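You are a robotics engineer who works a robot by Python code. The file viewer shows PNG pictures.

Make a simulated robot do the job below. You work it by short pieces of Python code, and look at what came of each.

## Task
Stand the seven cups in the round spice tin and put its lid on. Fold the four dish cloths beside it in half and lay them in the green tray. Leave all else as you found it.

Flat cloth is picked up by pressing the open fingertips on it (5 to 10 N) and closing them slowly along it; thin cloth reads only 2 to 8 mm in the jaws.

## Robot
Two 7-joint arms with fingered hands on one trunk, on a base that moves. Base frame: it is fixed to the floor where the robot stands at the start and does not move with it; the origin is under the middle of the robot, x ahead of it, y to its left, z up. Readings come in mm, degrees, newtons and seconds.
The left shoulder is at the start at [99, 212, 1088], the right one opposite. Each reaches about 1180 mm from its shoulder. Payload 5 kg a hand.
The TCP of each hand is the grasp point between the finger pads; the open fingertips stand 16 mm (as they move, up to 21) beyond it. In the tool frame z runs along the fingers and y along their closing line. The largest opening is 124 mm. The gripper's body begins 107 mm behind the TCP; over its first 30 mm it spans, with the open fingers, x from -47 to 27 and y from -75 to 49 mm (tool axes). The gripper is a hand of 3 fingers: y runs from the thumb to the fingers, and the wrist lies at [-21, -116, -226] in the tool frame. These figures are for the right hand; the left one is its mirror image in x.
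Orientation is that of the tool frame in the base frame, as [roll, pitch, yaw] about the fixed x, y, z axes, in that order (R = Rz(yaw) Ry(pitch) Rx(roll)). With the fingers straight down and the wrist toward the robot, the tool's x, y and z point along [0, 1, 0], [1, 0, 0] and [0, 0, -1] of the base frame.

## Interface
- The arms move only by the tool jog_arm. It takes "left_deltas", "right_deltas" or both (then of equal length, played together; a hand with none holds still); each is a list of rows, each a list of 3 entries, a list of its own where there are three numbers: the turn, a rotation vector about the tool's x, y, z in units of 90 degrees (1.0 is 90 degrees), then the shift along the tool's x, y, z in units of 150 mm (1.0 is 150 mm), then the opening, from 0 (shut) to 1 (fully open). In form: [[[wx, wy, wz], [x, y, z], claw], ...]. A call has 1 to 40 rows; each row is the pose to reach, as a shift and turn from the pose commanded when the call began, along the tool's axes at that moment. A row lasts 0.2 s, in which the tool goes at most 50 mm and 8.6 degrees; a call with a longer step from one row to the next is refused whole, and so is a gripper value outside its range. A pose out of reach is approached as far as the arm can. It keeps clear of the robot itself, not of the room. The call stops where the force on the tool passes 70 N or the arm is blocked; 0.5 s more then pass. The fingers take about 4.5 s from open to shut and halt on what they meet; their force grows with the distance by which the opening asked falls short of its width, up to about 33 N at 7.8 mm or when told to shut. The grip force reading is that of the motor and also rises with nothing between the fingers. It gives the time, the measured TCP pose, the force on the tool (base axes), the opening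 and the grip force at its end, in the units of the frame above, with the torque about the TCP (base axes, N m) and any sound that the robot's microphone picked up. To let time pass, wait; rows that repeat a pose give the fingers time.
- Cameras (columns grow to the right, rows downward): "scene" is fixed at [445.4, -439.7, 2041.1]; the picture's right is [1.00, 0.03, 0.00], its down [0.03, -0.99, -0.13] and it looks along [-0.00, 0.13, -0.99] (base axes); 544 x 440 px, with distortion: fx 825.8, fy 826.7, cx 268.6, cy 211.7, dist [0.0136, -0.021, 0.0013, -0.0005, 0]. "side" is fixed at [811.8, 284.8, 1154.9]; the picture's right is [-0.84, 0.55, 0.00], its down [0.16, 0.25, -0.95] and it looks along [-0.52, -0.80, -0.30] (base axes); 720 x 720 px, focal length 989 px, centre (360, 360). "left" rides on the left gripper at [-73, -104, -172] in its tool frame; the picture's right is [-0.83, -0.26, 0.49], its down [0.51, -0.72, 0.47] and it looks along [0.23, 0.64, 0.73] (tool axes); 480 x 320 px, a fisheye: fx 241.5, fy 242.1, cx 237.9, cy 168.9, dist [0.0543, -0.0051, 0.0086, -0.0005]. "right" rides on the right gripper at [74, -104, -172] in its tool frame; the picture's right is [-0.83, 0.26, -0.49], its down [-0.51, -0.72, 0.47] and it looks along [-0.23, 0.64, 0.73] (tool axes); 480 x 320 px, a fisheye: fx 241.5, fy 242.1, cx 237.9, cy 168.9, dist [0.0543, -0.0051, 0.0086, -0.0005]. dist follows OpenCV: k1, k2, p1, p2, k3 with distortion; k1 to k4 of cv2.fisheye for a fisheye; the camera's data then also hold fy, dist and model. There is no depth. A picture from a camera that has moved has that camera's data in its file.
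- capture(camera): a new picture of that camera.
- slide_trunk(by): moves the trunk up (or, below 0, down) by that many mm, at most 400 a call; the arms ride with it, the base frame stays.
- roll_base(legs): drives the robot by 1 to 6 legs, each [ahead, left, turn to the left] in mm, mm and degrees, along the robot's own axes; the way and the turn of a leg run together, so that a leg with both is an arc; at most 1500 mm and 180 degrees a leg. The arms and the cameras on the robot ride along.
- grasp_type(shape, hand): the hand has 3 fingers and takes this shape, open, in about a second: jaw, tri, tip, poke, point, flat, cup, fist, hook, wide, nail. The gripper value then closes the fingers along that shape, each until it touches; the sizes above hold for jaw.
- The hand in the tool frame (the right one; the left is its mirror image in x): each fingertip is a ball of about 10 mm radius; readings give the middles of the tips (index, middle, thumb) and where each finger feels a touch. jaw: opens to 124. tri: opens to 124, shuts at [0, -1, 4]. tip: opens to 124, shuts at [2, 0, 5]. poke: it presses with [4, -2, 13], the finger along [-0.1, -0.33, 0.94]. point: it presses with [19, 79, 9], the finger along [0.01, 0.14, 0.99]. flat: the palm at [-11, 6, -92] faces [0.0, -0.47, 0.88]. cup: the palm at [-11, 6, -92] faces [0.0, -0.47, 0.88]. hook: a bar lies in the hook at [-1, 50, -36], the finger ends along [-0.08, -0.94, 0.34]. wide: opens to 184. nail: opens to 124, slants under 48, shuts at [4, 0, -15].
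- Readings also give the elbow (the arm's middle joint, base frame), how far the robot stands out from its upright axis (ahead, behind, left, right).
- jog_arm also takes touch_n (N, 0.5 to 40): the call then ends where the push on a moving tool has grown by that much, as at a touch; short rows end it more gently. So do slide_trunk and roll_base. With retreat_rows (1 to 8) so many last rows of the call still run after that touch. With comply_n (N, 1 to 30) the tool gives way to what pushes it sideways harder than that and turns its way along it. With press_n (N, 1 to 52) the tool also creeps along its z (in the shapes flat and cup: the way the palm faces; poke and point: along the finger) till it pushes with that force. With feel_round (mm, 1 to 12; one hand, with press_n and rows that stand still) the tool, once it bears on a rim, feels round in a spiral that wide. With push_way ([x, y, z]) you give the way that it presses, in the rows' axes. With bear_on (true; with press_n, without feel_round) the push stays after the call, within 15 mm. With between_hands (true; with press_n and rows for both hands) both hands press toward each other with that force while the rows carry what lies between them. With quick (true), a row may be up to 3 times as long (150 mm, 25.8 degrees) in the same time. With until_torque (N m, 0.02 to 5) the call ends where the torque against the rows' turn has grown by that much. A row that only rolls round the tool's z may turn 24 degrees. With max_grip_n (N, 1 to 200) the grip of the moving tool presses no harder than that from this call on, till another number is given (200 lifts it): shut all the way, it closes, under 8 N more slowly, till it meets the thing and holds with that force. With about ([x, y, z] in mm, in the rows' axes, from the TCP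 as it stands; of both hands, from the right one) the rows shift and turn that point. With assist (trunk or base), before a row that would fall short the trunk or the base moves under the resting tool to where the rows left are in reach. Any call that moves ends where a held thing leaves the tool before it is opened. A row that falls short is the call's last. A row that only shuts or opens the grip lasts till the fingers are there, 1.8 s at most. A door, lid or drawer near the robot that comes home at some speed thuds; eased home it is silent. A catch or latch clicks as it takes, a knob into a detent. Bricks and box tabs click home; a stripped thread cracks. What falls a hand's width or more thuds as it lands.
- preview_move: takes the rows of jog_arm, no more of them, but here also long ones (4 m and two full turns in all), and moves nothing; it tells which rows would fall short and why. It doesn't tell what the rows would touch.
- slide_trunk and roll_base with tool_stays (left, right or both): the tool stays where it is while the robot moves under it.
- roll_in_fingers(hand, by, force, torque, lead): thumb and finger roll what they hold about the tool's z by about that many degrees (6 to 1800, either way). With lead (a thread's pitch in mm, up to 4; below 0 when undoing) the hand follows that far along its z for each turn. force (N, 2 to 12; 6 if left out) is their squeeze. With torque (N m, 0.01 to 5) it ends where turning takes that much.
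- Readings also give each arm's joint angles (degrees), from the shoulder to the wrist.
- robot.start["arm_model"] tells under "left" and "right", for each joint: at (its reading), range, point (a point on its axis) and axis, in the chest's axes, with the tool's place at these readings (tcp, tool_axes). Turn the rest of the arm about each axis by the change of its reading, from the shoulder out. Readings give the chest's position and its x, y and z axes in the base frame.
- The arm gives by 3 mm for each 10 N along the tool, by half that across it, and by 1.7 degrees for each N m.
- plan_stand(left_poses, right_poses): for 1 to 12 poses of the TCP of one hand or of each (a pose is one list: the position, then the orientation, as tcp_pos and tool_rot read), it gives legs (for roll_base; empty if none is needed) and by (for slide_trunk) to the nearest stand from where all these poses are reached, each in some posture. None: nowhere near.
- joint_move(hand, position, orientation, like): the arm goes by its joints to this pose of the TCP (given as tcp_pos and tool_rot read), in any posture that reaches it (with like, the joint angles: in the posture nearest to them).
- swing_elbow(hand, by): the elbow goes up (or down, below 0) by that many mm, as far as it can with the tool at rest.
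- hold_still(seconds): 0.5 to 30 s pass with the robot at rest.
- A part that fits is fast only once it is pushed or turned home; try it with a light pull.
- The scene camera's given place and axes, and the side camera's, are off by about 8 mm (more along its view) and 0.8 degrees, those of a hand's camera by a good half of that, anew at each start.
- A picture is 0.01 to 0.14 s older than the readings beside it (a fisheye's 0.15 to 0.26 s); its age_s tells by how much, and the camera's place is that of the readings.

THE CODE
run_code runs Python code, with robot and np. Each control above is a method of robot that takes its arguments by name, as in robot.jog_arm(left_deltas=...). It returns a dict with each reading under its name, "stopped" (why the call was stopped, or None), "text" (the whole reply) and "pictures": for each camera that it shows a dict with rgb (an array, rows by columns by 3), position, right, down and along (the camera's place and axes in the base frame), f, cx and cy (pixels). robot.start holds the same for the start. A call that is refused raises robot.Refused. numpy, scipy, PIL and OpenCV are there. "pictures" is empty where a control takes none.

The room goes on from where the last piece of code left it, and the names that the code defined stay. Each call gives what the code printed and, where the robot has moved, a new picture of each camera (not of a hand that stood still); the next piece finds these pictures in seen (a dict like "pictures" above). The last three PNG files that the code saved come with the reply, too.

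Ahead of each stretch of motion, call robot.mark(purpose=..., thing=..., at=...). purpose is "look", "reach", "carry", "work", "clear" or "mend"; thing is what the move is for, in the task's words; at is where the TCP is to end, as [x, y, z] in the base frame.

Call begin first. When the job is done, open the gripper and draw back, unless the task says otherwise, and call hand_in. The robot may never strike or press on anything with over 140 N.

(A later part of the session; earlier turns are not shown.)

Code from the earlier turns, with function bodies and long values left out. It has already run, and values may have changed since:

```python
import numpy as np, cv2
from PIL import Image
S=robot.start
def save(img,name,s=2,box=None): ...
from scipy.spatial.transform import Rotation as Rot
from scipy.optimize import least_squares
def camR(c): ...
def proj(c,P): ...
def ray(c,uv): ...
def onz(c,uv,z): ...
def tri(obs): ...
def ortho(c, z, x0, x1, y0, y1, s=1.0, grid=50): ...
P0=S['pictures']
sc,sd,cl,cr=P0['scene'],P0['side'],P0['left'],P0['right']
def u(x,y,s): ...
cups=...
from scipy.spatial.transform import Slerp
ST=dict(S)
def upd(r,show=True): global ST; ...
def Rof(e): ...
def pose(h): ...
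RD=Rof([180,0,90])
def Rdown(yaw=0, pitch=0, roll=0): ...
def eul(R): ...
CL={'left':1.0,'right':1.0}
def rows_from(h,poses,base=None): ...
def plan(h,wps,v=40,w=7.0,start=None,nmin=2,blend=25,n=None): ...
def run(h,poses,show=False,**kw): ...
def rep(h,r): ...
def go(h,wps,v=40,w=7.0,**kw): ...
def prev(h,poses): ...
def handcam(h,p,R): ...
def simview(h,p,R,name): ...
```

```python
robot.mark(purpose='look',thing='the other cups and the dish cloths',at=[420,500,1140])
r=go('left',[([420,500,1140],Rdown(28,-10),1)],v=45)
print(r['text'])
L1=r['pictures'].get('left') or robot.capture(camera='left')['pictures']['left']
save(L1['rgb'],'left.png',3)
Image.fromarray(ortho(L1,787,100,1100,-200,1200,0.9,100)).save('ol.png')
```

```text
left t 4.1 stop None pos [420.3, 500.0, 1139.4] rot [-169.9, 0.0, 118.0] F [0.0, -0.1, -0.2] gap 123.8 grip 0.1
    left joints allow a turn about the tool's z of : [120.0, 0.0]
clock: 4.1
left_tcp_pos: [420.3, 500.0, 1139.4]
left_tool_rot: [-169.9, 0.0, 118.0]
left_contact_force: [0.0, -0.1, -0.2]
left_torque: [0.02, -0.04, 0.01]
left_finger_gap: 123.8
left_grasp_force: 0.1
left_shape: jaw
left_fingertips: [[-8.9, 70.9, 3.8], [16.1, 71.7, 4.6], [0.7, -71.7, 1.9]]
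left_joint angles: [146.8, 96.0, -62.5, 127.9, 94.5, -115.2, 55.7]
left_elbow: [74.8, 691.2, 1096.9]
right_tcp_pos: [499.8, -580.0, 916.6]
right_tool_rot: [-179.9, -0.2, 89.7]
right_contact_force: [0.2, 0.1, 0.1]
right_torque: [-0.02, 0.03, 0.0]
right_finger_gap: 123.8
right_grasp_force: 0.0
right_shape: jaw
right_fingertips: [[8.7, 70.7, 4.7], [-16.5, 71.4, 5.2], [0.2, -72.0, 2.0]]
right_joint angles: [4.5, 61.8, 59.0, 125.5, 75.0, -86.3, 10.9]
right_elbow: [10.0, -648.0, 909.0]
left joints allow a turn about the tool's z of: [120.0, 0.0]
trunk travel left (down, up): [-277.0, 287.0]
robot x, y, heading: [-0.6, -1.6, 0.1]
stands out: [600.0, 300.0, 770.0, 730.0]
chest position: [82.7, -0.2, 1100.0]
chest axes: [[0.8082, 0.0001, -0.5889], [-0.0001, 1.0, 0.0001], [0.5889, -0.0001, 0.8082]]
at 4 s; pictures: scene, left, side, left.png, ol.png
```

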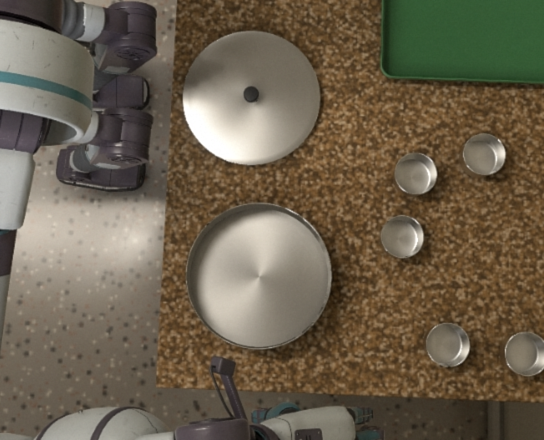

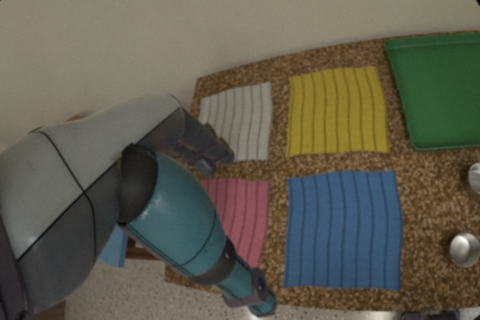

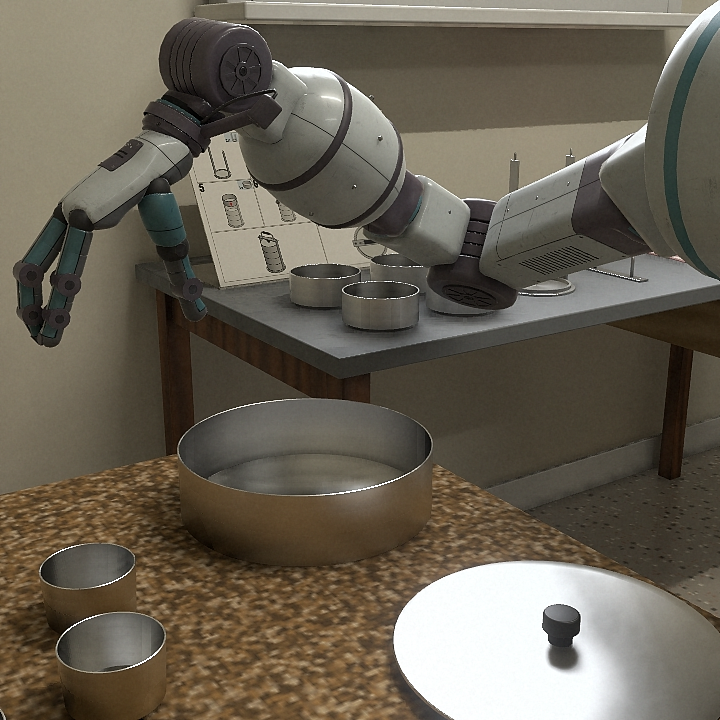

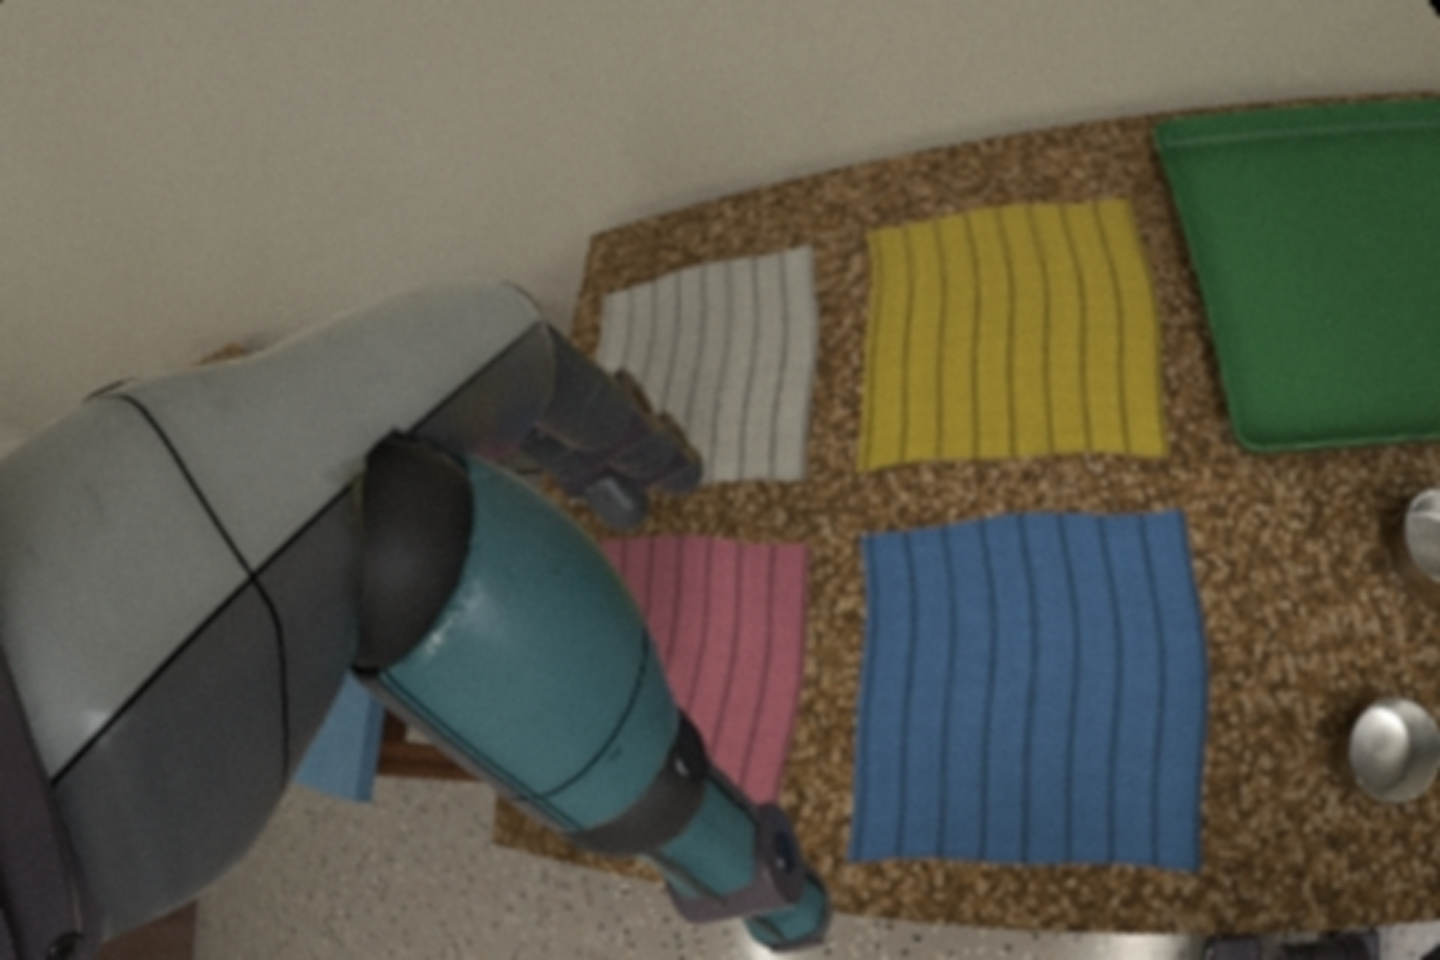

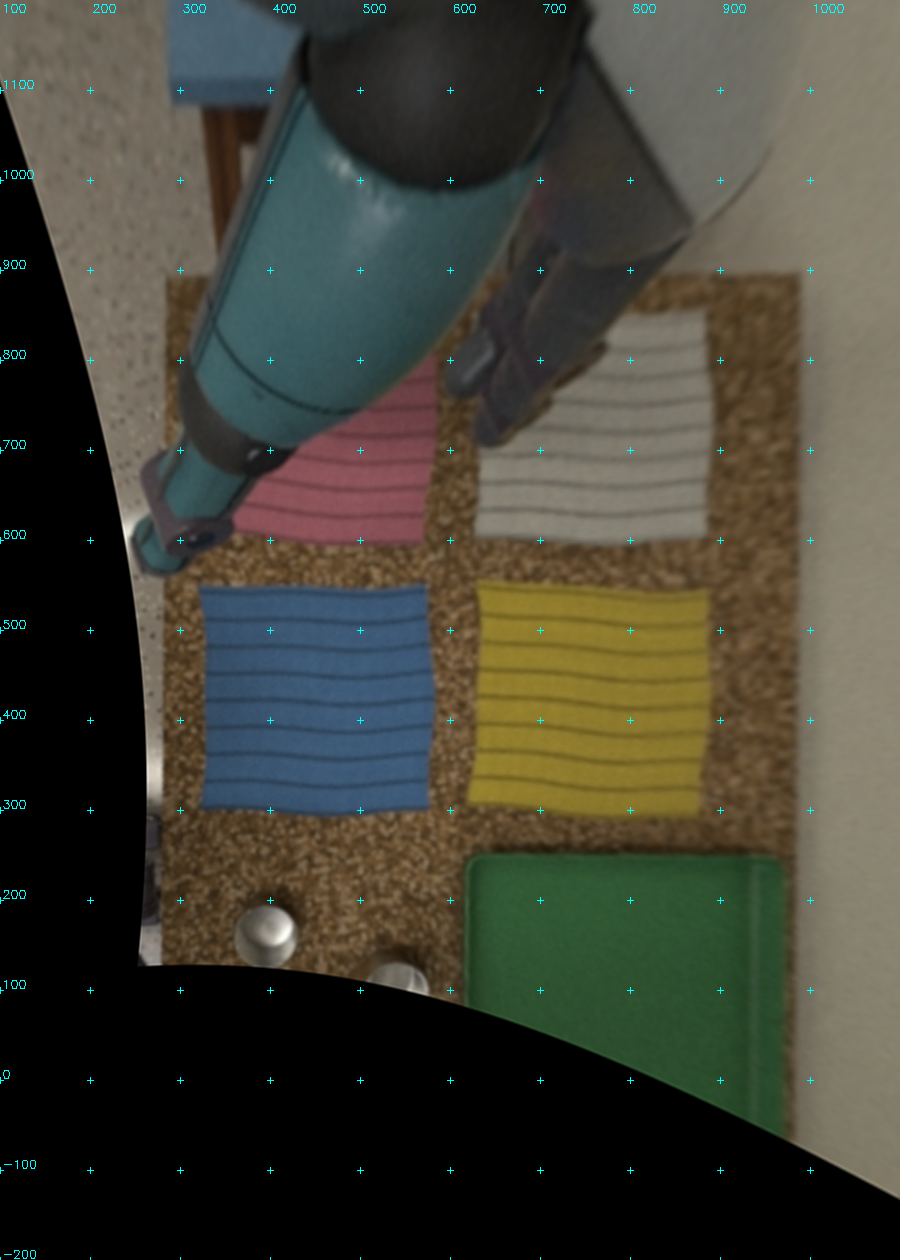

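```python
def avgcap(cam,n=6):
    cs=[robot.capture(camera=cam)['pictures'][cam] for _ in range(n)]
    c=dict(cs[-1]); c['rgb']=np.mean([x['rgb'] for x in cs],0).round().astype(np.uint8); return c
sc1=avgcap('scene'); sd1=avgcap('side'); cr1=avgcap('right'); L1=avgcap('left')
def adj(c,d):
    c=dict(c); R=camR(c); c['position']=c['position']+R.T@np.array(d[:3])
    R2=Rot.from_rotvec(d[3:6],degrees=True).as_matrix()@R
    c['right'],c['down'],c['along']=R2; return c
def gray(im):
    g=cv2.cvtColor(im,cv2.COLOR_RGB2GRAY).astype(np.float32)
    return cv2.GaussianBlur(g,(0,0),1.5)-cv2.GaussianBlur(g,(0,0),8)
def tablemask(im):
    hsv=cv2.cvtColor(cv2.GaussianBlur(im,(0,0),2),cv2.COLOR_RGB2HSV)
    g=gray(im); sd_=np.sqrt(cv2.blur(g*g,(15,15)))
    return (hsv[...,0]>5)&(hsv[...,0]<24)&(hsv[...,1]>80)&(hsv[...,2]>30)&(sd_>1.5)
def match(c1,c2,z,box=(270,970,-560,900),half=22,srch=26,step=22,thr=0.55):
    x0,x1,y0,y1=box
    a=ortho(c1,z,*box,1.0,0); b=ortho(c2,z,*box,1.0,0)
    ma,mb=tablemask(a),tablemask(b); ga,gb=gray(a),gray(b); out=[]
    for v in range(half+srch,a.shape[0]-half-srch,step):
        for u_ in range(half+srch,a.shape[1]-half-srch,step):
            if ma[v-half:v+half+1,u_-half:u_+half+1].mean()<0.97: continue
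            if mb[v-half:v+half+1,u_-half:u_+half+1].mean()<0.7: continue
            R=cv2.matchTemplate(gb[v-half-srch:v+half+srch+1,u_-half-srch:u_+half+srch+1],ga[v-half:v+half+1,u_-half:u_+half+1],cv2.TM_CCOEFF_NORMED)
            _,m,_,(i,j)=cv2.minMaxLoc(R)
            if m<thr or i in(0,2*srch) or j in(0,2*srch): continue
            di=0.5*(R[j,i-1]-R[j,i+1])/(R[j,i-1]-2*m+R[j,i+1]); dj=0.5*(R[j-1,i]-R[j+1,i])/(R[j-1,i]-2*m+R[j+1,i])
            Pa=[x0+u_,y1-v,z]; Pb=[x0+u_+i+di-srch,y1-(v+j+dj-srch),z]
            out.append(np.r_[proj(c1,Pa),proj(c2,Pb),Pb[0]-Pa[0],Pb[1]-Pa[1],m])
    return np.array(out).reshape(-1,7)
CAMS={'sc':sc1,'sd':sd1,'r0':cr1,'l0':cl,'l1':L1}
M={}
for a,b in [('sc','sd'),('sc','r0'),('sc','l0'),('l0','r0'),('l0','l1'),('sd','r0')]:
    M[a,b]=match(CAMS[a],CAMS[b],790); m=M[a,b]
    print(a,b,len(m),np.median(m[:,4:],0) if len(m) else '',m[:,4:6].std(0) if len(m) else '')
save(sd1['rgb'],'s1.png',6,(0,180,230,370))
save(sc1['rgb'],'s2.png',7,(200,345,400,440))
```

```text
code6:15: RuntimeWarning: invalid value encountered in sqrt
  g=gray(im); sd_=np.sqrt(cv2.blur(g*g,(15,15)))
sc sd 72 [3.8 2.8 1. ] [1.2 1.7]
sc r0 121 [-16.7  -7.5   1. ] [3.2 3.9]
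sc l0 121 [ -3.6 -18.2   1. ] [2.7 1.9]
l0 r0 142 [-14.4  11.9   0.9] [2.5 1.3]
l0 l1 8 [9.  6.6 0.9] [0.4 2.6]
sd r0 25 [-22.4 -11.9   1. ] [1.8 1. ]
at 4 s; pictures: s1.png, s2.png
```

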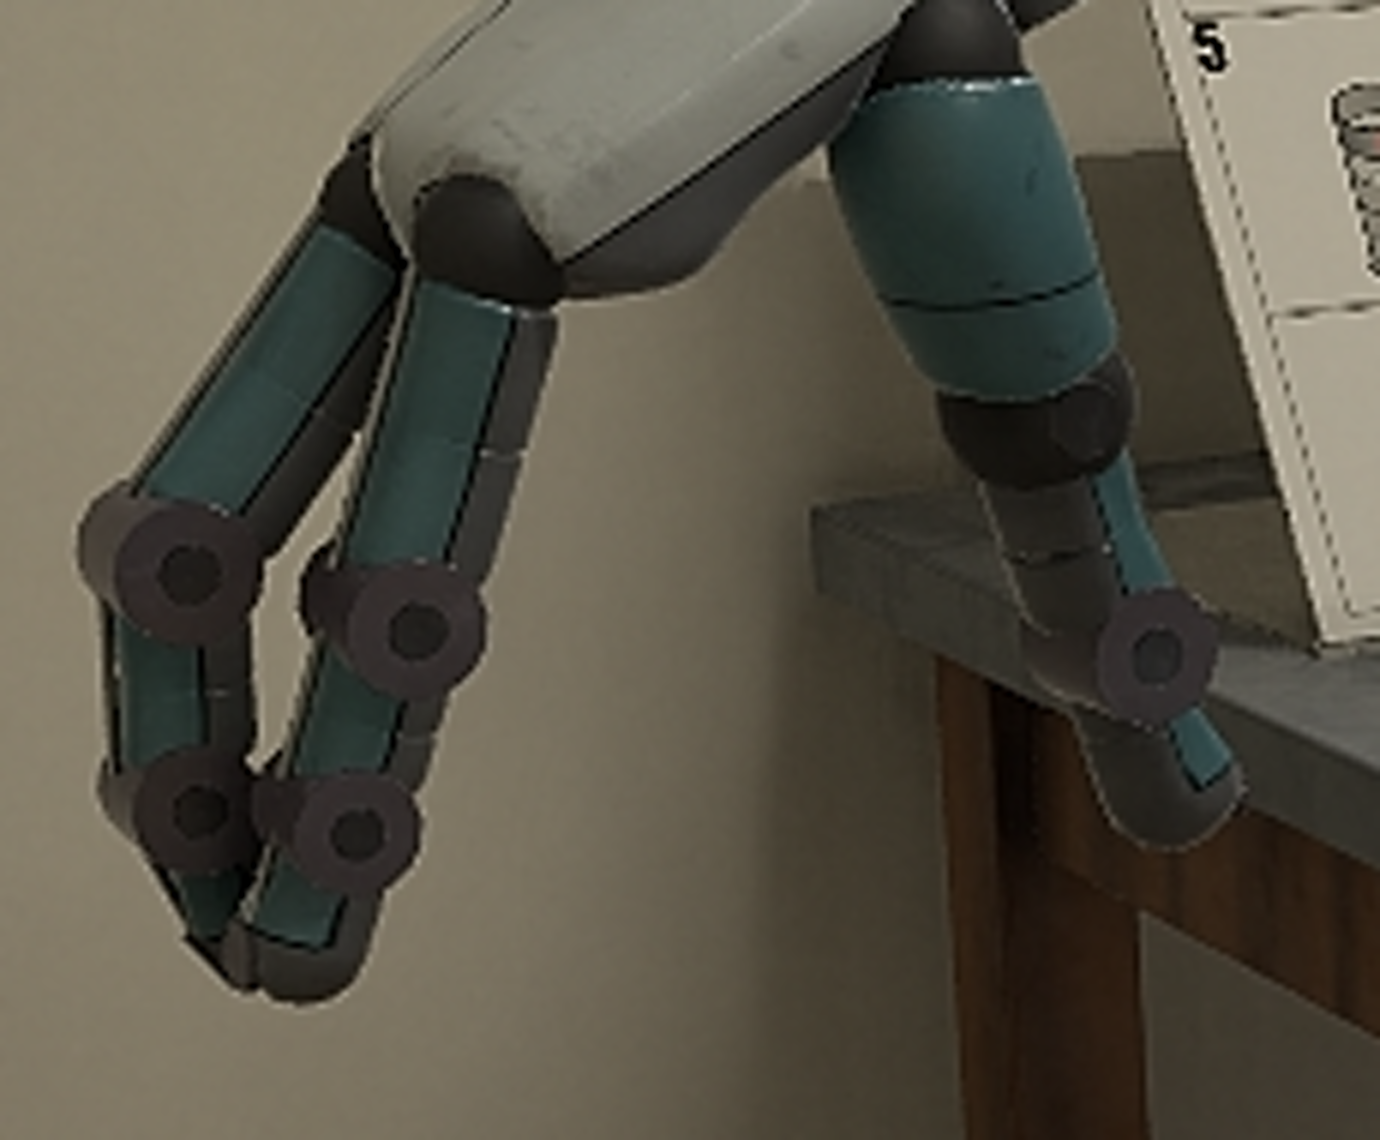

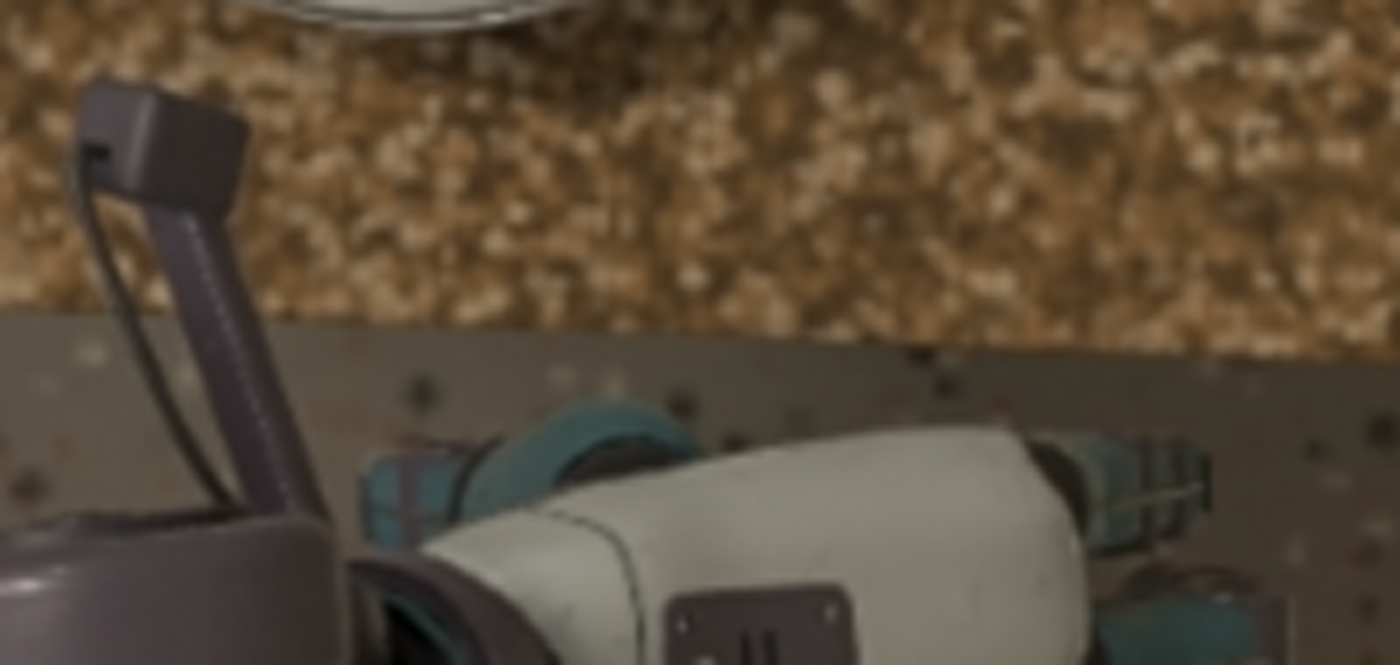

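```python
def tips(st,h):
    return np.array(st[h+'_tcp_pos'])+Rof(st[h+'_tool_rot']).apply(np.array(st[h+'_fingertips']))
TR=tips(ST,'right'); TL0=tips(S,'left')
def uo(x,y,s,o): return np.array(u(x,y,s))+o
PTS=[('sd',TR[2],uo(1165,778,6,(0,180)),1.5),('sd',TR[0],uo(305,945,6,(0,180)),1.5),('sd',TL0[2],u(474,752,2),6),
     ('sc',TR[0],uo(1162,480,7,(200,345)),1.5),('sc',TR[2],uo(417,505,7,(200,345)),1.5),
     ('r0',TR[0],u(745,478,3),1.5),('r0',TR[1],u(800,513,3),1.5),('l0',TL0[0],u(675,462,3),1.5),('l0',TL0[1],u(620,500,3),1.5)]
for n,P,uv,s in PTS: print(n,proj(CAMS[n],P)-uv)
grp={'sc':0,'sd':1,'r0':2,'l0':3,'l1':3}
pri=np.array([[5,5,7,.5,.5,.5]]*2+[[3,3,4,.3,.3,.3]]*2)
for k in M:
    m=M[k]; med=np.median(m[:,4:6],0); M[k]=m[(np.abs(m[:,4:6]-med).max(1)<10)&(m[:,6]>0.7)]
def cams_of(x):
    C={n:adj(c,x[6*grp[n]:6*grp[n]+6]) for n,c in CAMS.items()}
    C['l0']['position']=C['l0']['position']+x[25:28]; C['l1']['position']=C['l1']['position']+x[28:31]
    return C
def res(x):
    C=cams_of(x); z=x[24]; r=[(x[:24]/pri.ravel()),x[25:31]/2.5]
    for (a,b),m in M.items():
        r.append(((onz(C[a],m[:,:2],z)-onz(C[b],m[:,2:4],z))[:,:2]/0.8).ravel())
    for n,P,uv,s in PTS:
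        Pn=P+(x[25:28] if n=='l0' else 0)
        r.append((proj(C[n],Pn)-uv)/s)
    return np.concatenate(r)
x0=np.zeros(31); x0[24]=790
sol=least_squares(res,x0,loss='soft_l1'); X=sol.x
print(X[:24].reshape(4,6).round(2).tolist(),X[24:])
C=cams_of(X); ZT=X[24]
for (a,b),m in M.items(): print(a,b,((onz(C[a],m[:,:2],ZT)-onz(C[b],m[:,2:4],ZT))[:,:2]).std(0).round(2).tolist())
for n,P,uv,s in PTS: print(n,proj(C[n],P)-uv)
nm={id(sc):'sc',id(sd):'sd',id(cr):'r0',id(cl):'l0'}
for k,o in cups.items(): print(k,*tri([(C[nm[id(c)]],uv) for c,uv in o]))
print('knob',*tri([(C['sc'],u(628,235,2.5)),(C['sd'],(561,612))]))
```

```text
sd [9.1 0.7]
sd [ 9.1 -0.3]
sd [-0.4 -2.2]
sc [-6.2 10.5]
sc [-7.1  9.8]
r0 [ 2.5 -0.1]
r0 [2.9 0. ]
l0 [0.9 5.3]
l0 [0.7 4.4]
[[-10.33, 3.62, -11.65, 0.35, -0.01, 0.06], [-2.73, -1.28, 1.55, 0.16, -0.65, -0.24], [2.13, -2.01, 6.77, 0.24, -0.49, 0.34], [0.23, 2.06, 7.75, 0.71, 0.02, -0.29]] [780.1  -0.7   2.3  -1.5   0.4  -0.6  -0.9]
sc sd [0.15, 0.12]
sc r0 [0.13, 0.14]
sc l0 [0.14, 0.16]
l0 r0 [0.23, 0.13]
l0 l1 [0.2, 0.32]
sd r0 [0.14, 0.12]
sd [-0.2 -0.2]
sd [-0.8 -0.4]
sd [-6.6 -1.7]
sc [-0.   0.3]
sc [ 0.4 -0.6]
r0 [-1.2  0.6]
r0 [-0.3  1.1]
l0 [ 1.1 -2.3]
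l0 [ 0.4 -2.6]
A [ 631.3 -321.   819. ] [[-0.4, -0.3], [-0.1, -0.3], [0.2, 0.1], [-0.3, -0.2]]
B [ 650.8 -225.1  818.8] [[-0.4, -0.2], [-0.1, -0.4], [0.1, 0.0], [-0.2, 0.0]]
C [ 753.8 -191.9  819.1] [[-0.7, -0.0], [-0.4, -0.5], [0.1, 0.1]]
D [ 701.9 -478.6  816.6] [[0.3, -0.6], [0.3, -0.3], [0.0, 0.4]]
E [ 816.3 -487.7  817.3] [[-0.3, -0.5], [-0.1, -0.4], [0.1, 0.3]]
knob [ 397.2 -107.   811.8] [[-0.3, -0.2], [-0.8, 0.1]]
at 4 s; pictures: none, as the robot has not moved
```

```python
from scipy.ndimage import map_coordinates
def circ(p,n=120):
    t=np.linspace(0,2*np.pi,n,endpoint=False)
    return np.stack([p[0]+p[3]*np.cos(t),p[1]+p[3]*np.sin(t),np.full(n,p[2])],-1)
def draw(c,circles,s=3,box=None,pts=None):
    a=c['rgb'] if box is None else c['rgb'][box[1]:box[3],box[0]:box[2]]
    o=np.array([0,0] if box is None else box[:2])
    im=cv2.resize(a,None,fx=s,fy=s,interpolation=cv2.INTER_CUBIC).copy()
    for p in circles:
        for q in (proj(c,circ(p,48))-o+.5)*s-.5:
            if np.all(np.abs(q)<1e4): cv2.circle(im,(int(round(q[0])),int(round(q[1]))),1,(255,0,0),-1)
    if pts is not None:
        for q in (proj(c,np.array(pts))-o+.5)*s-.5:
            if np.all(np.abs(q)<1e4): cv2.drawMarker(im,(int(round(q[0])),int(round(q[1]))),(0,255,0),cv2.MARKER_CROSS,10,1)
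    return im
def fitpts(obs,p0,fix=None):
    def f(p):
        r=[]
        for c,uv in obs:
            P=onz(c,uv,p[2]).reshape(-1,3); r.append(np.hypot(P[:,0]-p[0],P[:,1]-p[1])-p[3])
        if fix: r.append(np.array([(p[i]-v)*30 for i,v in fix.items()]))
        return np.concatenate(r)
    s=least_squares(f,p0,loss='soft_l1',f_scale=0.5); return s.x,np.std(s.fun)
def U(l,s,o=(0,0)): return (np.array(l,float)+.5)/s-.5+np.array(o)
tin_sd=U([(355,903),(866,890),(610,797),(625,992),(450,826),(770,820),(450,968),(780,958),(530,985),(700,985)],2)
tin_sc=U([(467,690),(829,688),(648,507),(648,872)],2.5)
tin,e=fitpts([(C['sd'],tin_sd),(C['sc'],tin_sc)],[420,-380,840,105]); print('tin',tin,e)
cB,e=fitpts([(C['sd'],U([(111,1300),(332,1272),(240,1224),(205,1344),(150,1248),(300,1315)],2)),(C['sc'],U([(986,435),(1093,435),(1040,382),(1040,489)],2.5))],[650,-225,819,31]); print('B',cB,e)
cA,e=fitpts([(C['sd'],U([(78,1146),(271,1119),(195,1087),(155,1179)],2)),(C['sc'],U([(952,592),(1060,592),(1006,538),(1006,646)],2.5))],[631,-321,819,31]); print('A',cA,e)
Image.fromarray(draw(C['sd'],[tin,np.r_[tin[:2],ZT,tin[3]],cA,cB,np.r_[cB[:2],ZT,cB[3]],np.r_[cA[:2],ZT,cA[3]]],3,(0,380,480,720))).save('a.png')
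Image.fromarray(draw(C['sc'],[tin,cA,cB],4,(170,130,450,370))).save('b.png')
Image.fromarray(draw(C['sd'],[],4,(370,540,720,720))).save('c.png')
```

```text
tin [ 419.2 -386.   840.2  106. ] 1.9827261824430593
B [ 650.6 -225.4  819.7   32. ] 0.5758991795370928
A [ 631.6 -321.3  819.4   32. ] 0.4582929650823177
at 4 s; pictures: a.png, b.png, c.png
```

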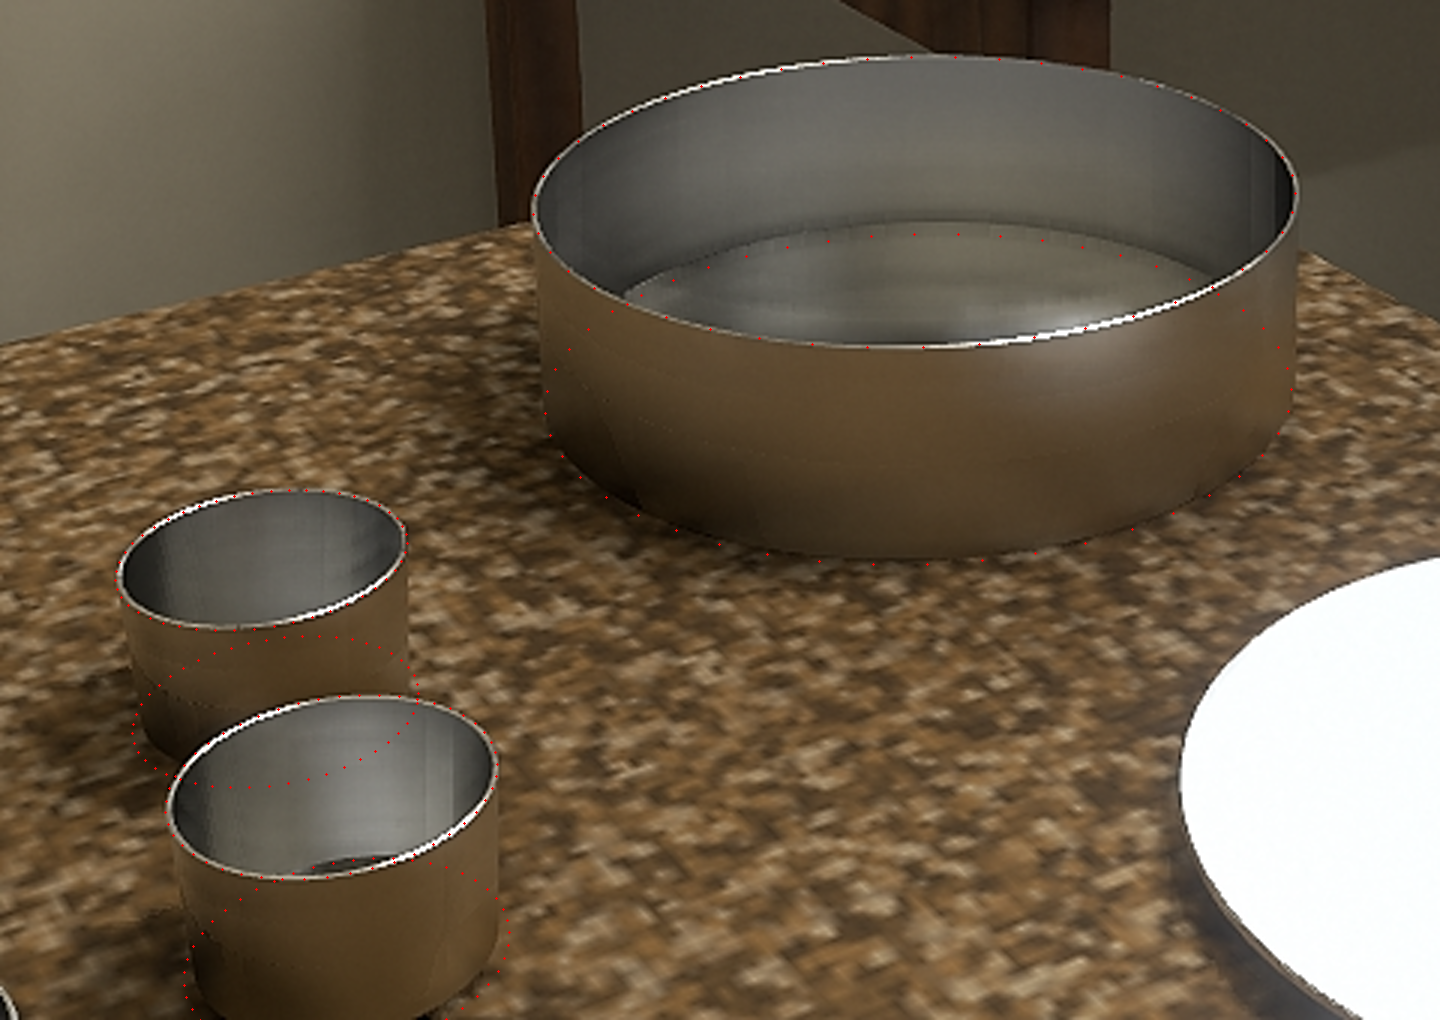

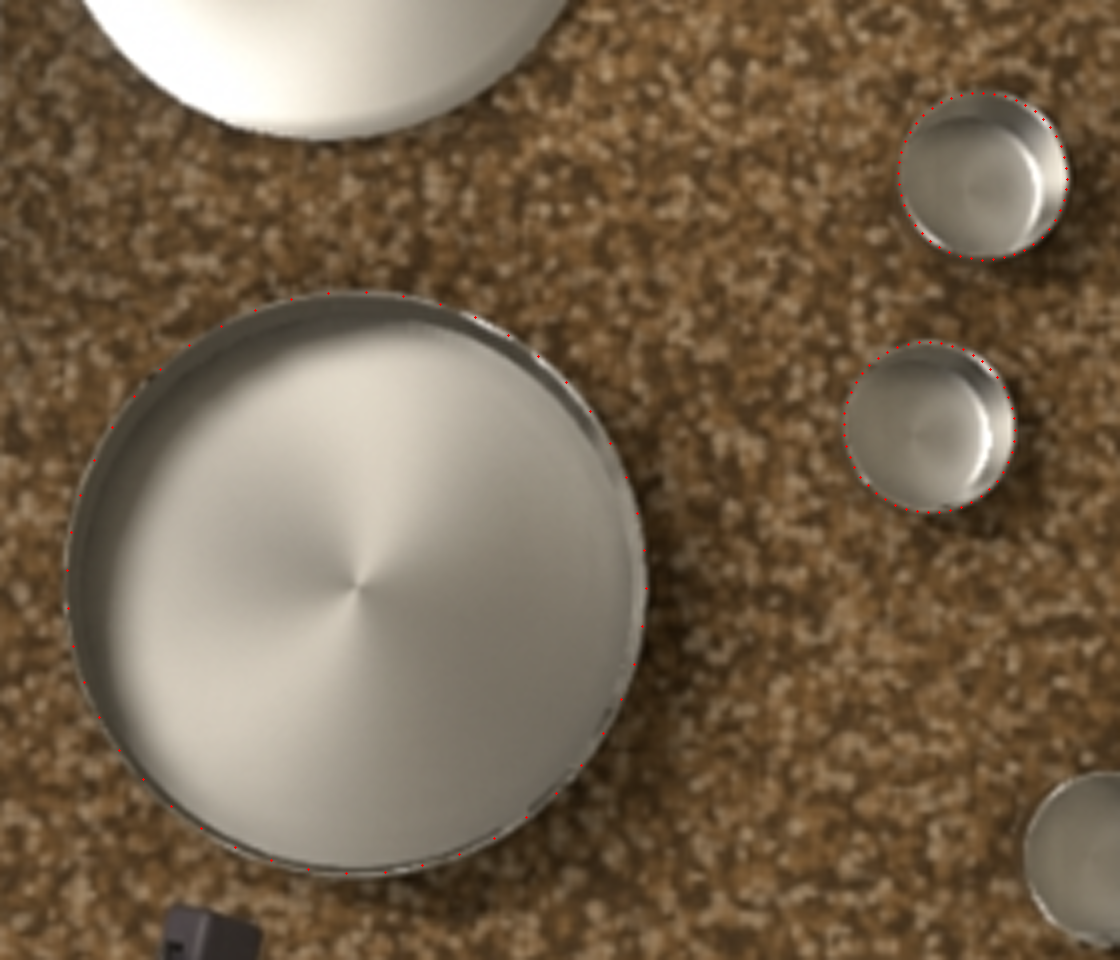

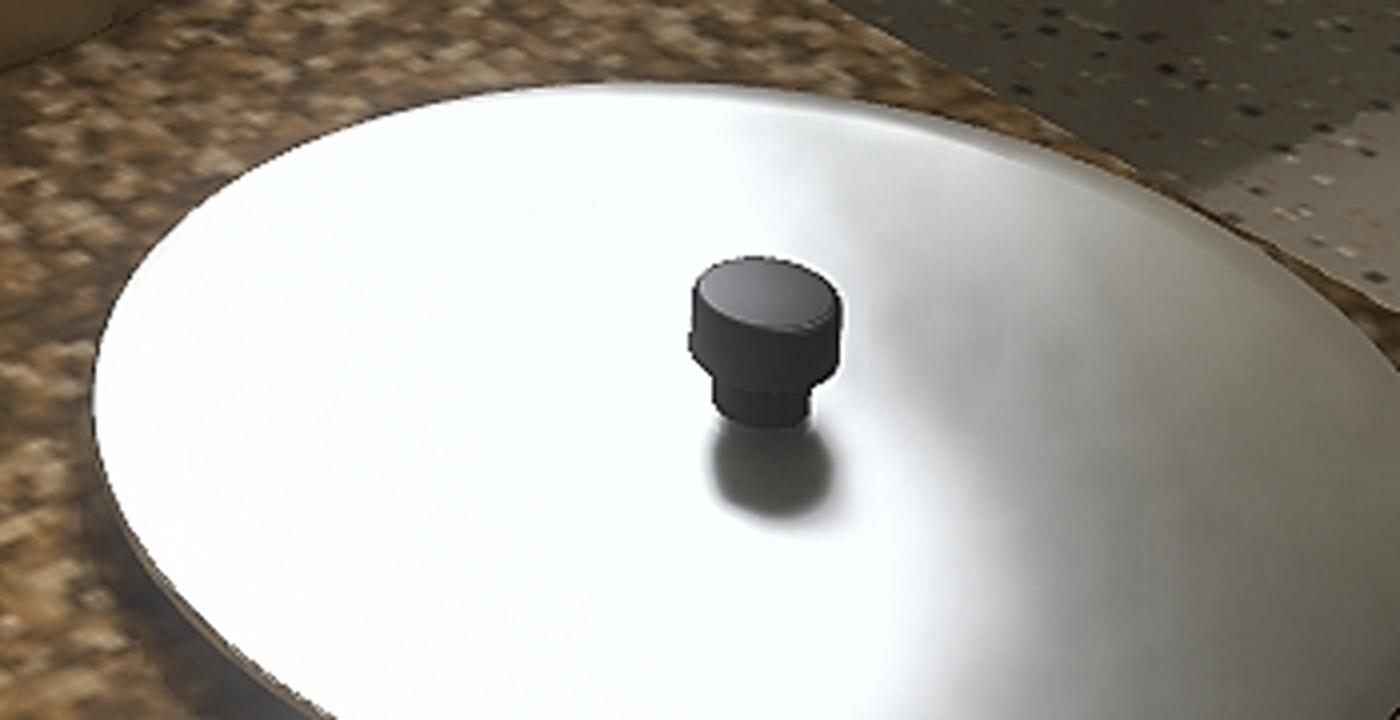

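```python
AM=S['arm_model']
def chest(st): return np.array(st['chest position'],float),np.array(st['chest axes'],float).T
def fk(h,q,ch):
    m=AM[h]; R=np.eye(3); t=np.zeros(3); pts=[];axs=[]
    for i in range(7):
        a=np.array(m['axis'][i]); a=a/np.linalg.norm(a); p=np.array(m['point'][i])
        pts.append(R@p+t); axs.append(R@a)
        Ri=Rot.from_rotvec(a*np.radians(q[i]-m['at'][i])).as_matrix()
        t=R@(p-Ri@p)+t; R=R@Ri
    cp,cR=ch
    return cp+cR@(R@np.array(m['tcp'])+t),cR@R@np.array(m['tool_axes']).T,cp+np.array(pts)@cR.T,np.array(axs)@cR.T
def track(h,q,poses,ch,sub=4):
    q=np.array(q,float); lo,hi=np.array(AM[h]['range']).T; out=[]
    for p,R,*_ in poses:
        for it in range(8):
            P,Rm,pts,axs=fk(h,q,ch)
            e=np.r_[(p-P)/1000,0.3*Rot.from_matrix(R.as_matrix()@Rm.T).as_rotvec()]
            J=np.r_[np.cross(axs,(P-pts)/1000).T,0.3*axs.T]; free=np.ones(7)
            for k in range(3):
                Jf=J*free; dq=np.degrees(Jf.T@np.linalg.solve(Jf@Jf.T+1e-5*np.eye(6),e))
                bad=((q+dq>hi)&(dq>0))|((q+dq<lo)&(dq<0))
                if not bad.any(): break
                free[bad]=0
            q=np.clip(q+dq*(0.5 if it<3 else 1),lo,hi)
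        P,Rm,pts,axs=fk(h,q,ch); out.append((q.copy(),pts[3],np.linalg.norm(P-p)))
    return out
st0=(np.array(S['left_tcp_pos']),Rof(S['left_tool_rot']),1)
o=track('left',S['left_joint angles'],plan('left',[([420,500,1140],Rdown(28,-10),1)],start=st0),chest(S))
print(o[-1],ST['left_joint angles'],ST['left_elbow'])
# cups F,G from the left camera
ZR=819.5
print('F',onz(C['l1'],u(1398,749,3),ZR))
cF,e=fitpts([(C['l1'],U([(1350,748),(1394,698),(1398,801),(1364,712),(1366,786),(1428,709),(1430,787)],3))],[385,180,ZR,32],{2:ZR,3:32}); print(cF,e)
cG,e=fitpts([(C['l1'],U([(1404,530),(1412,500),(1436,488),(1414,562),(1436,582)],3))],[520,120,ZR,32],{2:ZR,3:32}); print(cG,e)
CUP={'A':cA[:2],'B':cB[:2],'C':np.array([753.8,-191.9]),'D':np.array([701.9,-478.3]),'E':np.array([816,-487.5]),'F':cF[:2],'G':cG[:2]}
def tcp_for(c,yaw,z,off=(-4,29.5)):
    R=Rdown(yaw); p=np.r_[c[:2],z]-R.apply([off[0],off[1],0]); return p,R
def slot(phi,r=70): return tin[:2]+r*np.array([np.cos(np.radians(phi)),np.sin(np.radians(phi))])
def simseq(h,seq,q,ch,start):
    for name,c,yaw in seq:
        p,R=tcp_for(c,yaw,811)
        ps=plan(h,[(start[0]+[0,0,80],None,None),(p+[0,0,80],R,None),(p,R,None)],start=start)
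        o=track(h,q,ps,ch); q=o[-1][0]; start=(p,R,0.2)
        print(name,yaw,'q',q.round(),'elbow',o[-1][1].round(),'minz',round(min(x[1][2] for x in o)),'err',round(max(x[2] for x in o),1))
seq=[('A',CUP['A'],20),('s',slot(17),17),('D',CUP['D'],0),('s',slot(-39),-10),('E',CUP['E'],0),('s',slot(-95),-20),('B',CUP['B'],40),('s',slot(73),60),('C',CUP['C'],50),('s',slot(129),90),('G',CUP['G'],70),('s',slot(185),110),('F',CUP['F'],70),('s',tin[:2],45)]
simseq('right',seq,ST['right_joint angles'],chest(ST),(*pose('right'),1))
print()
cp,cR=chest(ST); ch2=(cp+[-40,0,200],Rot.from_euler('y',20,degrees=True).as_matrix())
q2=track('right',ST['right_joint angles'],[pose('right')]*5,ch2)[-1][0]
simseq('right',seq,q2,ch2,(*pose('right'),1))
```

```text
(array([ 145.4,   96.1,  -61.1,  127.9,   94.5, -115. ,   55.7]), array([  74.2,  690.7, 1098.1]), np.float64(1.2710574864626038e-13)) [146.8, 96.0, -62.5, 127.9, 94.5, -115.2, 55.7] [74.8, 691.2, 1096.9]
F [389.7 179.  819.5]
[389.9 178.8 819.5  32. ] 0.6829372291108532
[524.  124.8 819.5  32. ] 0.7743699350712687
A 20 q [ -8.  99.  34. 132.  64. -46.  39.] elbow [ 184. -682. 1132.] minz 913 err 0.0
s 17 q [  5.  58.  38. 144.  68. -77.  14.] elbow [   2. -629.  873.] minz 873 err 14.0
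D 0 q [  8. 100.  15. 117.  66. -45.  44.] elbow [ 172. -682. 1152.] minz 874 err 13.9
s -10 q [ -0.  60.  43. 140.  61. -82.  35.] elbow [  -9. -638.  895.] minz 878 err 44.6
E 0 q [-10. 118.  25. 100.  79. -31.  42.] elbow [ 291. -629. 1227.] minz 901 err 44.6
s -20 q [-20.  56.  60. 143.  62. -77.  41.] elbow [ -91. -627.  939.] minz 875 err 53.7
B 40 q [-45. 106.  73. 128.  75. -46.  19.] elbow [ 263. -662. 1103.] minz 958 err 53.7
s 60 q [-41.  74.  71. 141. 100. -55. -30.] elbow [   2. -680. 1054.] minz 1052 err 0.0
C 50 q [-46. 119.  73. 110.  92. -43.  -2.] elbow [ 358. -615. 1115.] minz 1052 err 0.0
s 90 q [-43.  73.  72. 138. 116. -70. -65.] elbow [  -1. -680. 1057.] minz 1055 err 0.0
G 70 q [-46. 146.  74. 132.  64. -46.  39.] elbow [ 513. -449. 1135.] minz 1055 err 7.0
s 110 q [-41.  74.  72. 131. 121. -85. -87.] elbow [   2. -680. 1054.] minz 1053 err 0.0
F 70 q [-32. 147.  63. 142.  61. -32.  54.] elbow [ 494. -446. 1226.] minz 1053 err 77.2
s 45 q [-66.  64.  90. 141. 101. -45. -27.] elbow [ -76. -657. 1125.] minz 1036 err 74.4

A 20 q [ 20.  47.  -9. 118.  44. -66.   7.] elbow [  99. -560.  965.] minz 965 err 0.0
s 17 q [-10.  48.  12. 132.  44. -60.   7.] elbow [ -63. -574. 1005.] minz 968 err 0.0
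D 0 q [ 25.  49.  -5. 104.  41. -64.  15.] elbow [ 124. -572.  982.] minz 982 err 0.0
s -10 q [-12.  42.  16. 134.  27. -68.  31.] elbow [ -96. -540.  980.] minz 980 err 0.0
E 0 q [ 43.  44. -14.  86.  41. -64.   8.] elbow [ 232. -535.  982.] minz 982 err 0.0
s -20 q [-21.  36.  23. 139.  21. -69.  36.] elbow [-161. -507.  988.] minz 985 err 0.0
B 40 q [ 35.  49. -27. 114.  54. -62.  -5.] elbow [ 176. -564.  988.] minz 988 err 12.4
s 60 q [-14.  75.   4. 127.  82. -42. -36.] elbow [  22. -674. 1171.] minz 990 err 0.0
C 50 q [ -7.  92.   1. 129.  70. -29.  -5.] elbow [  99. -690. 1288.] minz 1175 err 273.4
s 90 q [ -1.  92. -18. 124. 112. -40. -80.] elbow [  96. -690. 1287.] minz 1287 err 270.7
G 70 q [-63. 146.  41. 119. 147.   9. -62.] elbow [ 471. -461. 1318.] minz 1302 err 67.8
s 110 q [ -13.   99.  -10.  118.  125.  -49. -108.] elbow [ 131. -685. 1335.] minz 1318 err 63.3
F 70 q [-57. 140.  35. 134. 132.  12. -51.] elbow [ 436. -507. 1350.] minz 1346 err 162.0
s 45 q [-20. 121. -25. 128. 102.  17. -28.] elbow [ 239. -629. 1451.] minz 1331 err 156.7
at 4 s; pictures: none, as the robot has not moved
```

```python
robot.mark(purpose='reach',thing='cups',at=[500,-580,917])
r=upd(robot.slide_trunk(by=240,tool_stays='both'))
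```

```text
clock: 8.3
left_tcp_pos: [419.9, 500.4, 1138.1]
left_tool_rot: [-169.8, -0.1, 118.1]
left_contact_force: [0.0, -0.1, 0.2]
left_torque: [0.01, 0.0, 0.01]
left_finger_gap: 123.8
left_grasp_force: 0.0
left_shape: jaw
left_fingertips: [[-8.9, 70.9, 3.8], [16.1, 71.7, 4.6], [0.7, -71.7, 1.9]]
left_joint angles: [124.7, 105.0, -96.6, 136.3, 71.3, -86.5, 58.6]
left_elbow: [-42.1, 683.0, 1299.1]
right_tcp_pos: [499.4, -579.8, 915.7]
right_tool_rot: [-179.9, -0.4, 89.6]
right_contact_force: [0.2, -0.2, 0.2]
right_torque: [0.02, 0.04, 0.03]
right_finger_gap: 123.8
right_grasp_force: 0.0
right_shape: jaw
right_fingertips: [[8.7, 70.7, 4.7], [-16.5, 71.4, 5.2], [0.2, -72.0, 2.0]]
right_joint angles: [-6.5, 49.8, 30.1, 115.6, 55.2, -68.1, 2.9]
right_elbow: [-49.2, -589.2, 1047.1]
trunk travel left (down, up): [-517.0, 47.0]
robot x, y, heading: [-0.6, -1.6, 0.1]
stands out: [600.0, 260.0, 760.0, 690.0]
chest position: [22.5, -0.1, 1335.3]
chest axes: [[0.9552, 0.0001, -0.2961], [-0.0001, 1.0, 0.0], [0.2961, 0.0, 0.9552]]
at 8 s; pictures: scene, side
```

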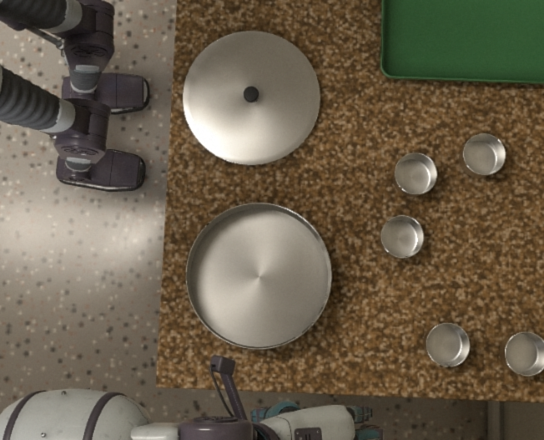

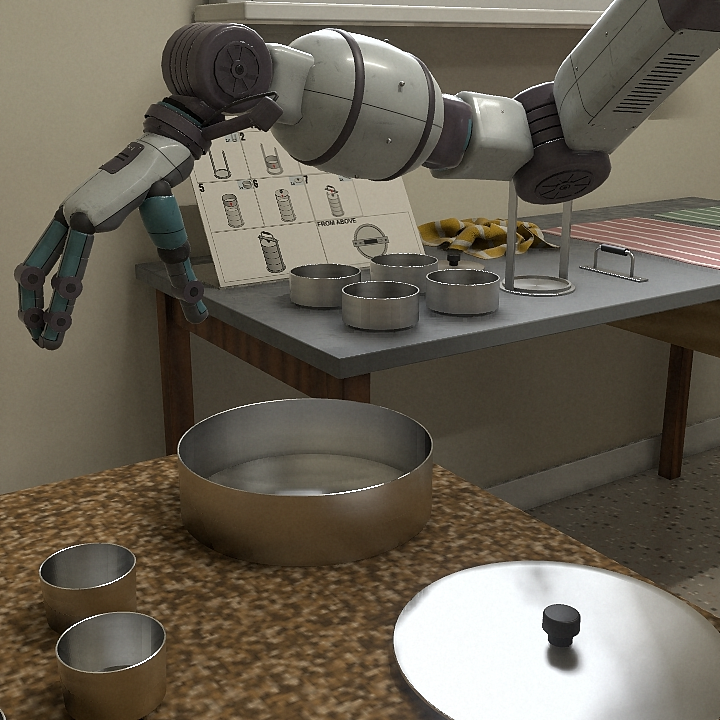

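```python
def track(h,q,poses,ch):
    q=np.array(q,float); lo,hi=np.array(AM[h]['range']).T; out=[]
    for p,R,*_ in poses:
        for it in range(14):
            P,Rm,pts,axs=fk(h,q,ch)
            e=np.r_[(p-P)/1000,0.3*Rot.from_matrix(R.as_matrix()@Rm.T).as_rotvec()]
            if np.linalg.norm(e)<1e-4: break
            n=np.linalg.norm(e); e*=min(1,0.012/n)
            J=np.r_[np.cross(axs,(P-pts)/1000).T,0.3*axs.T]; free=np.ones(7)
            for k in range(3):
                Jf=J*free; dq=np.degrees(Jf.T@np.linalg.solve(Jf@Jf.T+2e-4*np.eye(6),e))
                bad=((q+dq>hi)&(dq>0))|((q+dq<lo)&(dq<0))
                if not bad.any(): break
                free[bad]=0
            q=np.clip(q+dq,lo,hi)
        P,Rm,pts,axs=fk(h,q,ch); out.append((q.copy(),pts[3],np.linalg.norm(P-p)))
    return out
OFF={'left':(4,29.5),'right':(-4,29.5)}
def simseq(h,seq,q,ch,start):
    for name,c,yaw in seq:
        p,R=tcp_for(c,yaw,811,OFF[h])
        ps=plan(h,[(start[0]+[0,0,80*(start[0][2]<850)],None,None),(p+[0,0,80],R,None),(p,R,None)],start=start)
        o=track(h,q,ps,ch); q=o[-1][0]; start=(p,R,0.2)
        print(name,yaw,'q',q.round(),'elbow',o[-1][1].round(),'minz',round(min(x[1][2] for x in o)),'err',round(max(x[2] for x in o),1))
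simseq('left',[('G',CUP['G'],-30),('s',slot(-85),-60),('F',CUP['F'],-45),('s',slot(-141),-90)],ST['left_joint angles'],chest(ST),(*pose('left'),1))
print()
simseq('right',[('D',CUP['D'],0),('s',slot(-28),0),('A',CUP['A'],15),('s',slot(28),20),('B',CUP['B'],40),('s',slot(141),90),('C',CUP['C'],45),('s',slot(85),50),('E',CUP['E'],0),('s',tin[:2],0)],ST['right_joint angles'],chest(ST),(*pose('right'),1))
```

```text
G -30 q [  92.   57. -118.  128.   17.  -47.   74.] elbow [ 315.  596. 1239.] minz 1239 err 0.0
s -60 q [  89.  -11. -111.   92.   36.  -54.   65.] elbow [ 476.   87. 1169.] minz 1169 err 0.1
F -45 q [  95.   72. -131.  138.    8.  -35.   60.] elbow [ 207.  658. 1271.] minz 1174 err 10.9
s -90 q [  98.  -11. -119.   96.   51.  -31.   40.] elbow [ 497.   92. 1239.] minz 1239 err 10.0

D 0 q [ 24.  44.  -5.  98.  39. -63.  10.] elbow [ 118. -540.  988.] minz 988 err 0.1
s 0 q [-11.  41.  13. 128.  32. -63.  18.] elbow [ -95. -533. 1001.] minz 991 err 0.1
A 15 q [ 19.  42. -11. 114.  37. -65.   9.] elbow [  85. -529.  972.] minz 972 err 0.1
s 20 q [ -9.  48.   6. 127.  43. -58.   4.] elbow [ -67. -568. 1027.] minz 974 err 0.1
B 40 q [ 30.  41. -21. 108.  51. -65. -13.] elbow [ 153. -518.  977.] minz 977 err 0.1
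s 90 q [-10.  63.   4. 119.  93. -68. -75.] elbow [ -24. -641. 1125.] minz 979 err 0.1
C 45 q [ 44.  34. -29.  92.  55. -66. -22.] elbow [ 254. -468.  984.] minz 984 err 0.1
s 50 q [-14.  60.   4. 127.  68. -50. -28.] elbow [ -50. -627. 1107.] minz 986 err 0.1
E 0 q [ 43.  42. -17.  80.  41. -59.   7.] elbow [ 228. -523. 1016.] minz 1016 err 0.1
s 0 q [-22.  45.  12. 135.  26. -58.  28.] elbow [-142. -556. 1050.] minz 1018 err 0.1
at 8 s; pictures: none, as the robot has not moved
```

```python
p,R=tcp_for(CUP['G'],-30,862,OFF['left'])
robot.mark(purpose='reach',thing='cup',at=[p[0],p[1],811])
r=go('left',[(p+[0,20,50],R,22/124),(p,R,22/124)],v=34,w=5)
print(r['text'])
def hcam(h,r=None,n=3):
    c=avgcap(h,n); return adj(c,X[18:24] if h=='left' else X[12:18])
c=hcam('left')
Image.fromarray(draw(c,[np.r_[CUP['G'],ZR,32],np.r_[CUP['F'],ZR,32]],3,pts=tips(ST,'left'))).save('a.png')
```

```text
left t 11.9 stop None pos [496.3, 135.1, 863.4] rot [179.7, -0.1, 59.8] F [0.0, 0.0, -0.1] gap 19.3 grip 0.0
    left joints allow a turn about the tool's z of : [40.0, -110.0]
clock: 11.9
left_tcp_pos: [496.3, 135.1, 863.4]
left_tool_rot: [179.7, -0.1, 59.8]
left_contact_force: [0.0, 0.0, -0.1]
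left_torque: [-0.01, -0.01, 0.01]
left_finger_gap: 19.3
left_grasp_force: 0.0
left_shape: jaw
left_fingertips: [[-7.8, 19.2, 4.6], [15.2, 21.1, 5.3], [-0.4, -22.5, 3.4]]
left_joint angles: [96.3, 58.9, -116.6, 132.1, 22.5, -49.2, 70.5]
left_elbow: [307.0, 605.0, 1267.2]
right_tcp_pos: [499.4, -580.0, 917.0]
right_tool_rot: [180.0, -0.4, 89.6]
right_contact_force: [0.3, 0.0, 0.2]
right_torque: [-0.01, 0.07, 0.01]
right_finger_gap: 123.8
right_grasp_force: 0.1
right_shape: jaw
right_fingertips: [[8.7, 70.7, 4.7], [-16.5, 71.4, 5.2], [0.2, -72.0, 2.0]]
right_joint angles: [-6.7, 49.6, 29.8, 115.3, 55.0, -67.9, 2.7]
right_elbow: [-48.9, -588.3, 1047.9]
left joints allow a turn about the tool's z of: [40.0, -110.0]
trunk travel left (down, up): [-517.0, 47.0]
robot x, y, heading: [-0.6, -1.6, 0.1]
stands out: [600.0, 260.0, 690.0, 690.0]
chest position: [20.7, -0.0, 1338.3]
chest axes: [[0.9577, 0.0001, -0.2879], [-0.0001, 1.0, 0.0], [0.2879, 0.0001, 0.9577]]
at 12 s; pictures: scene, left, side, a.png
```

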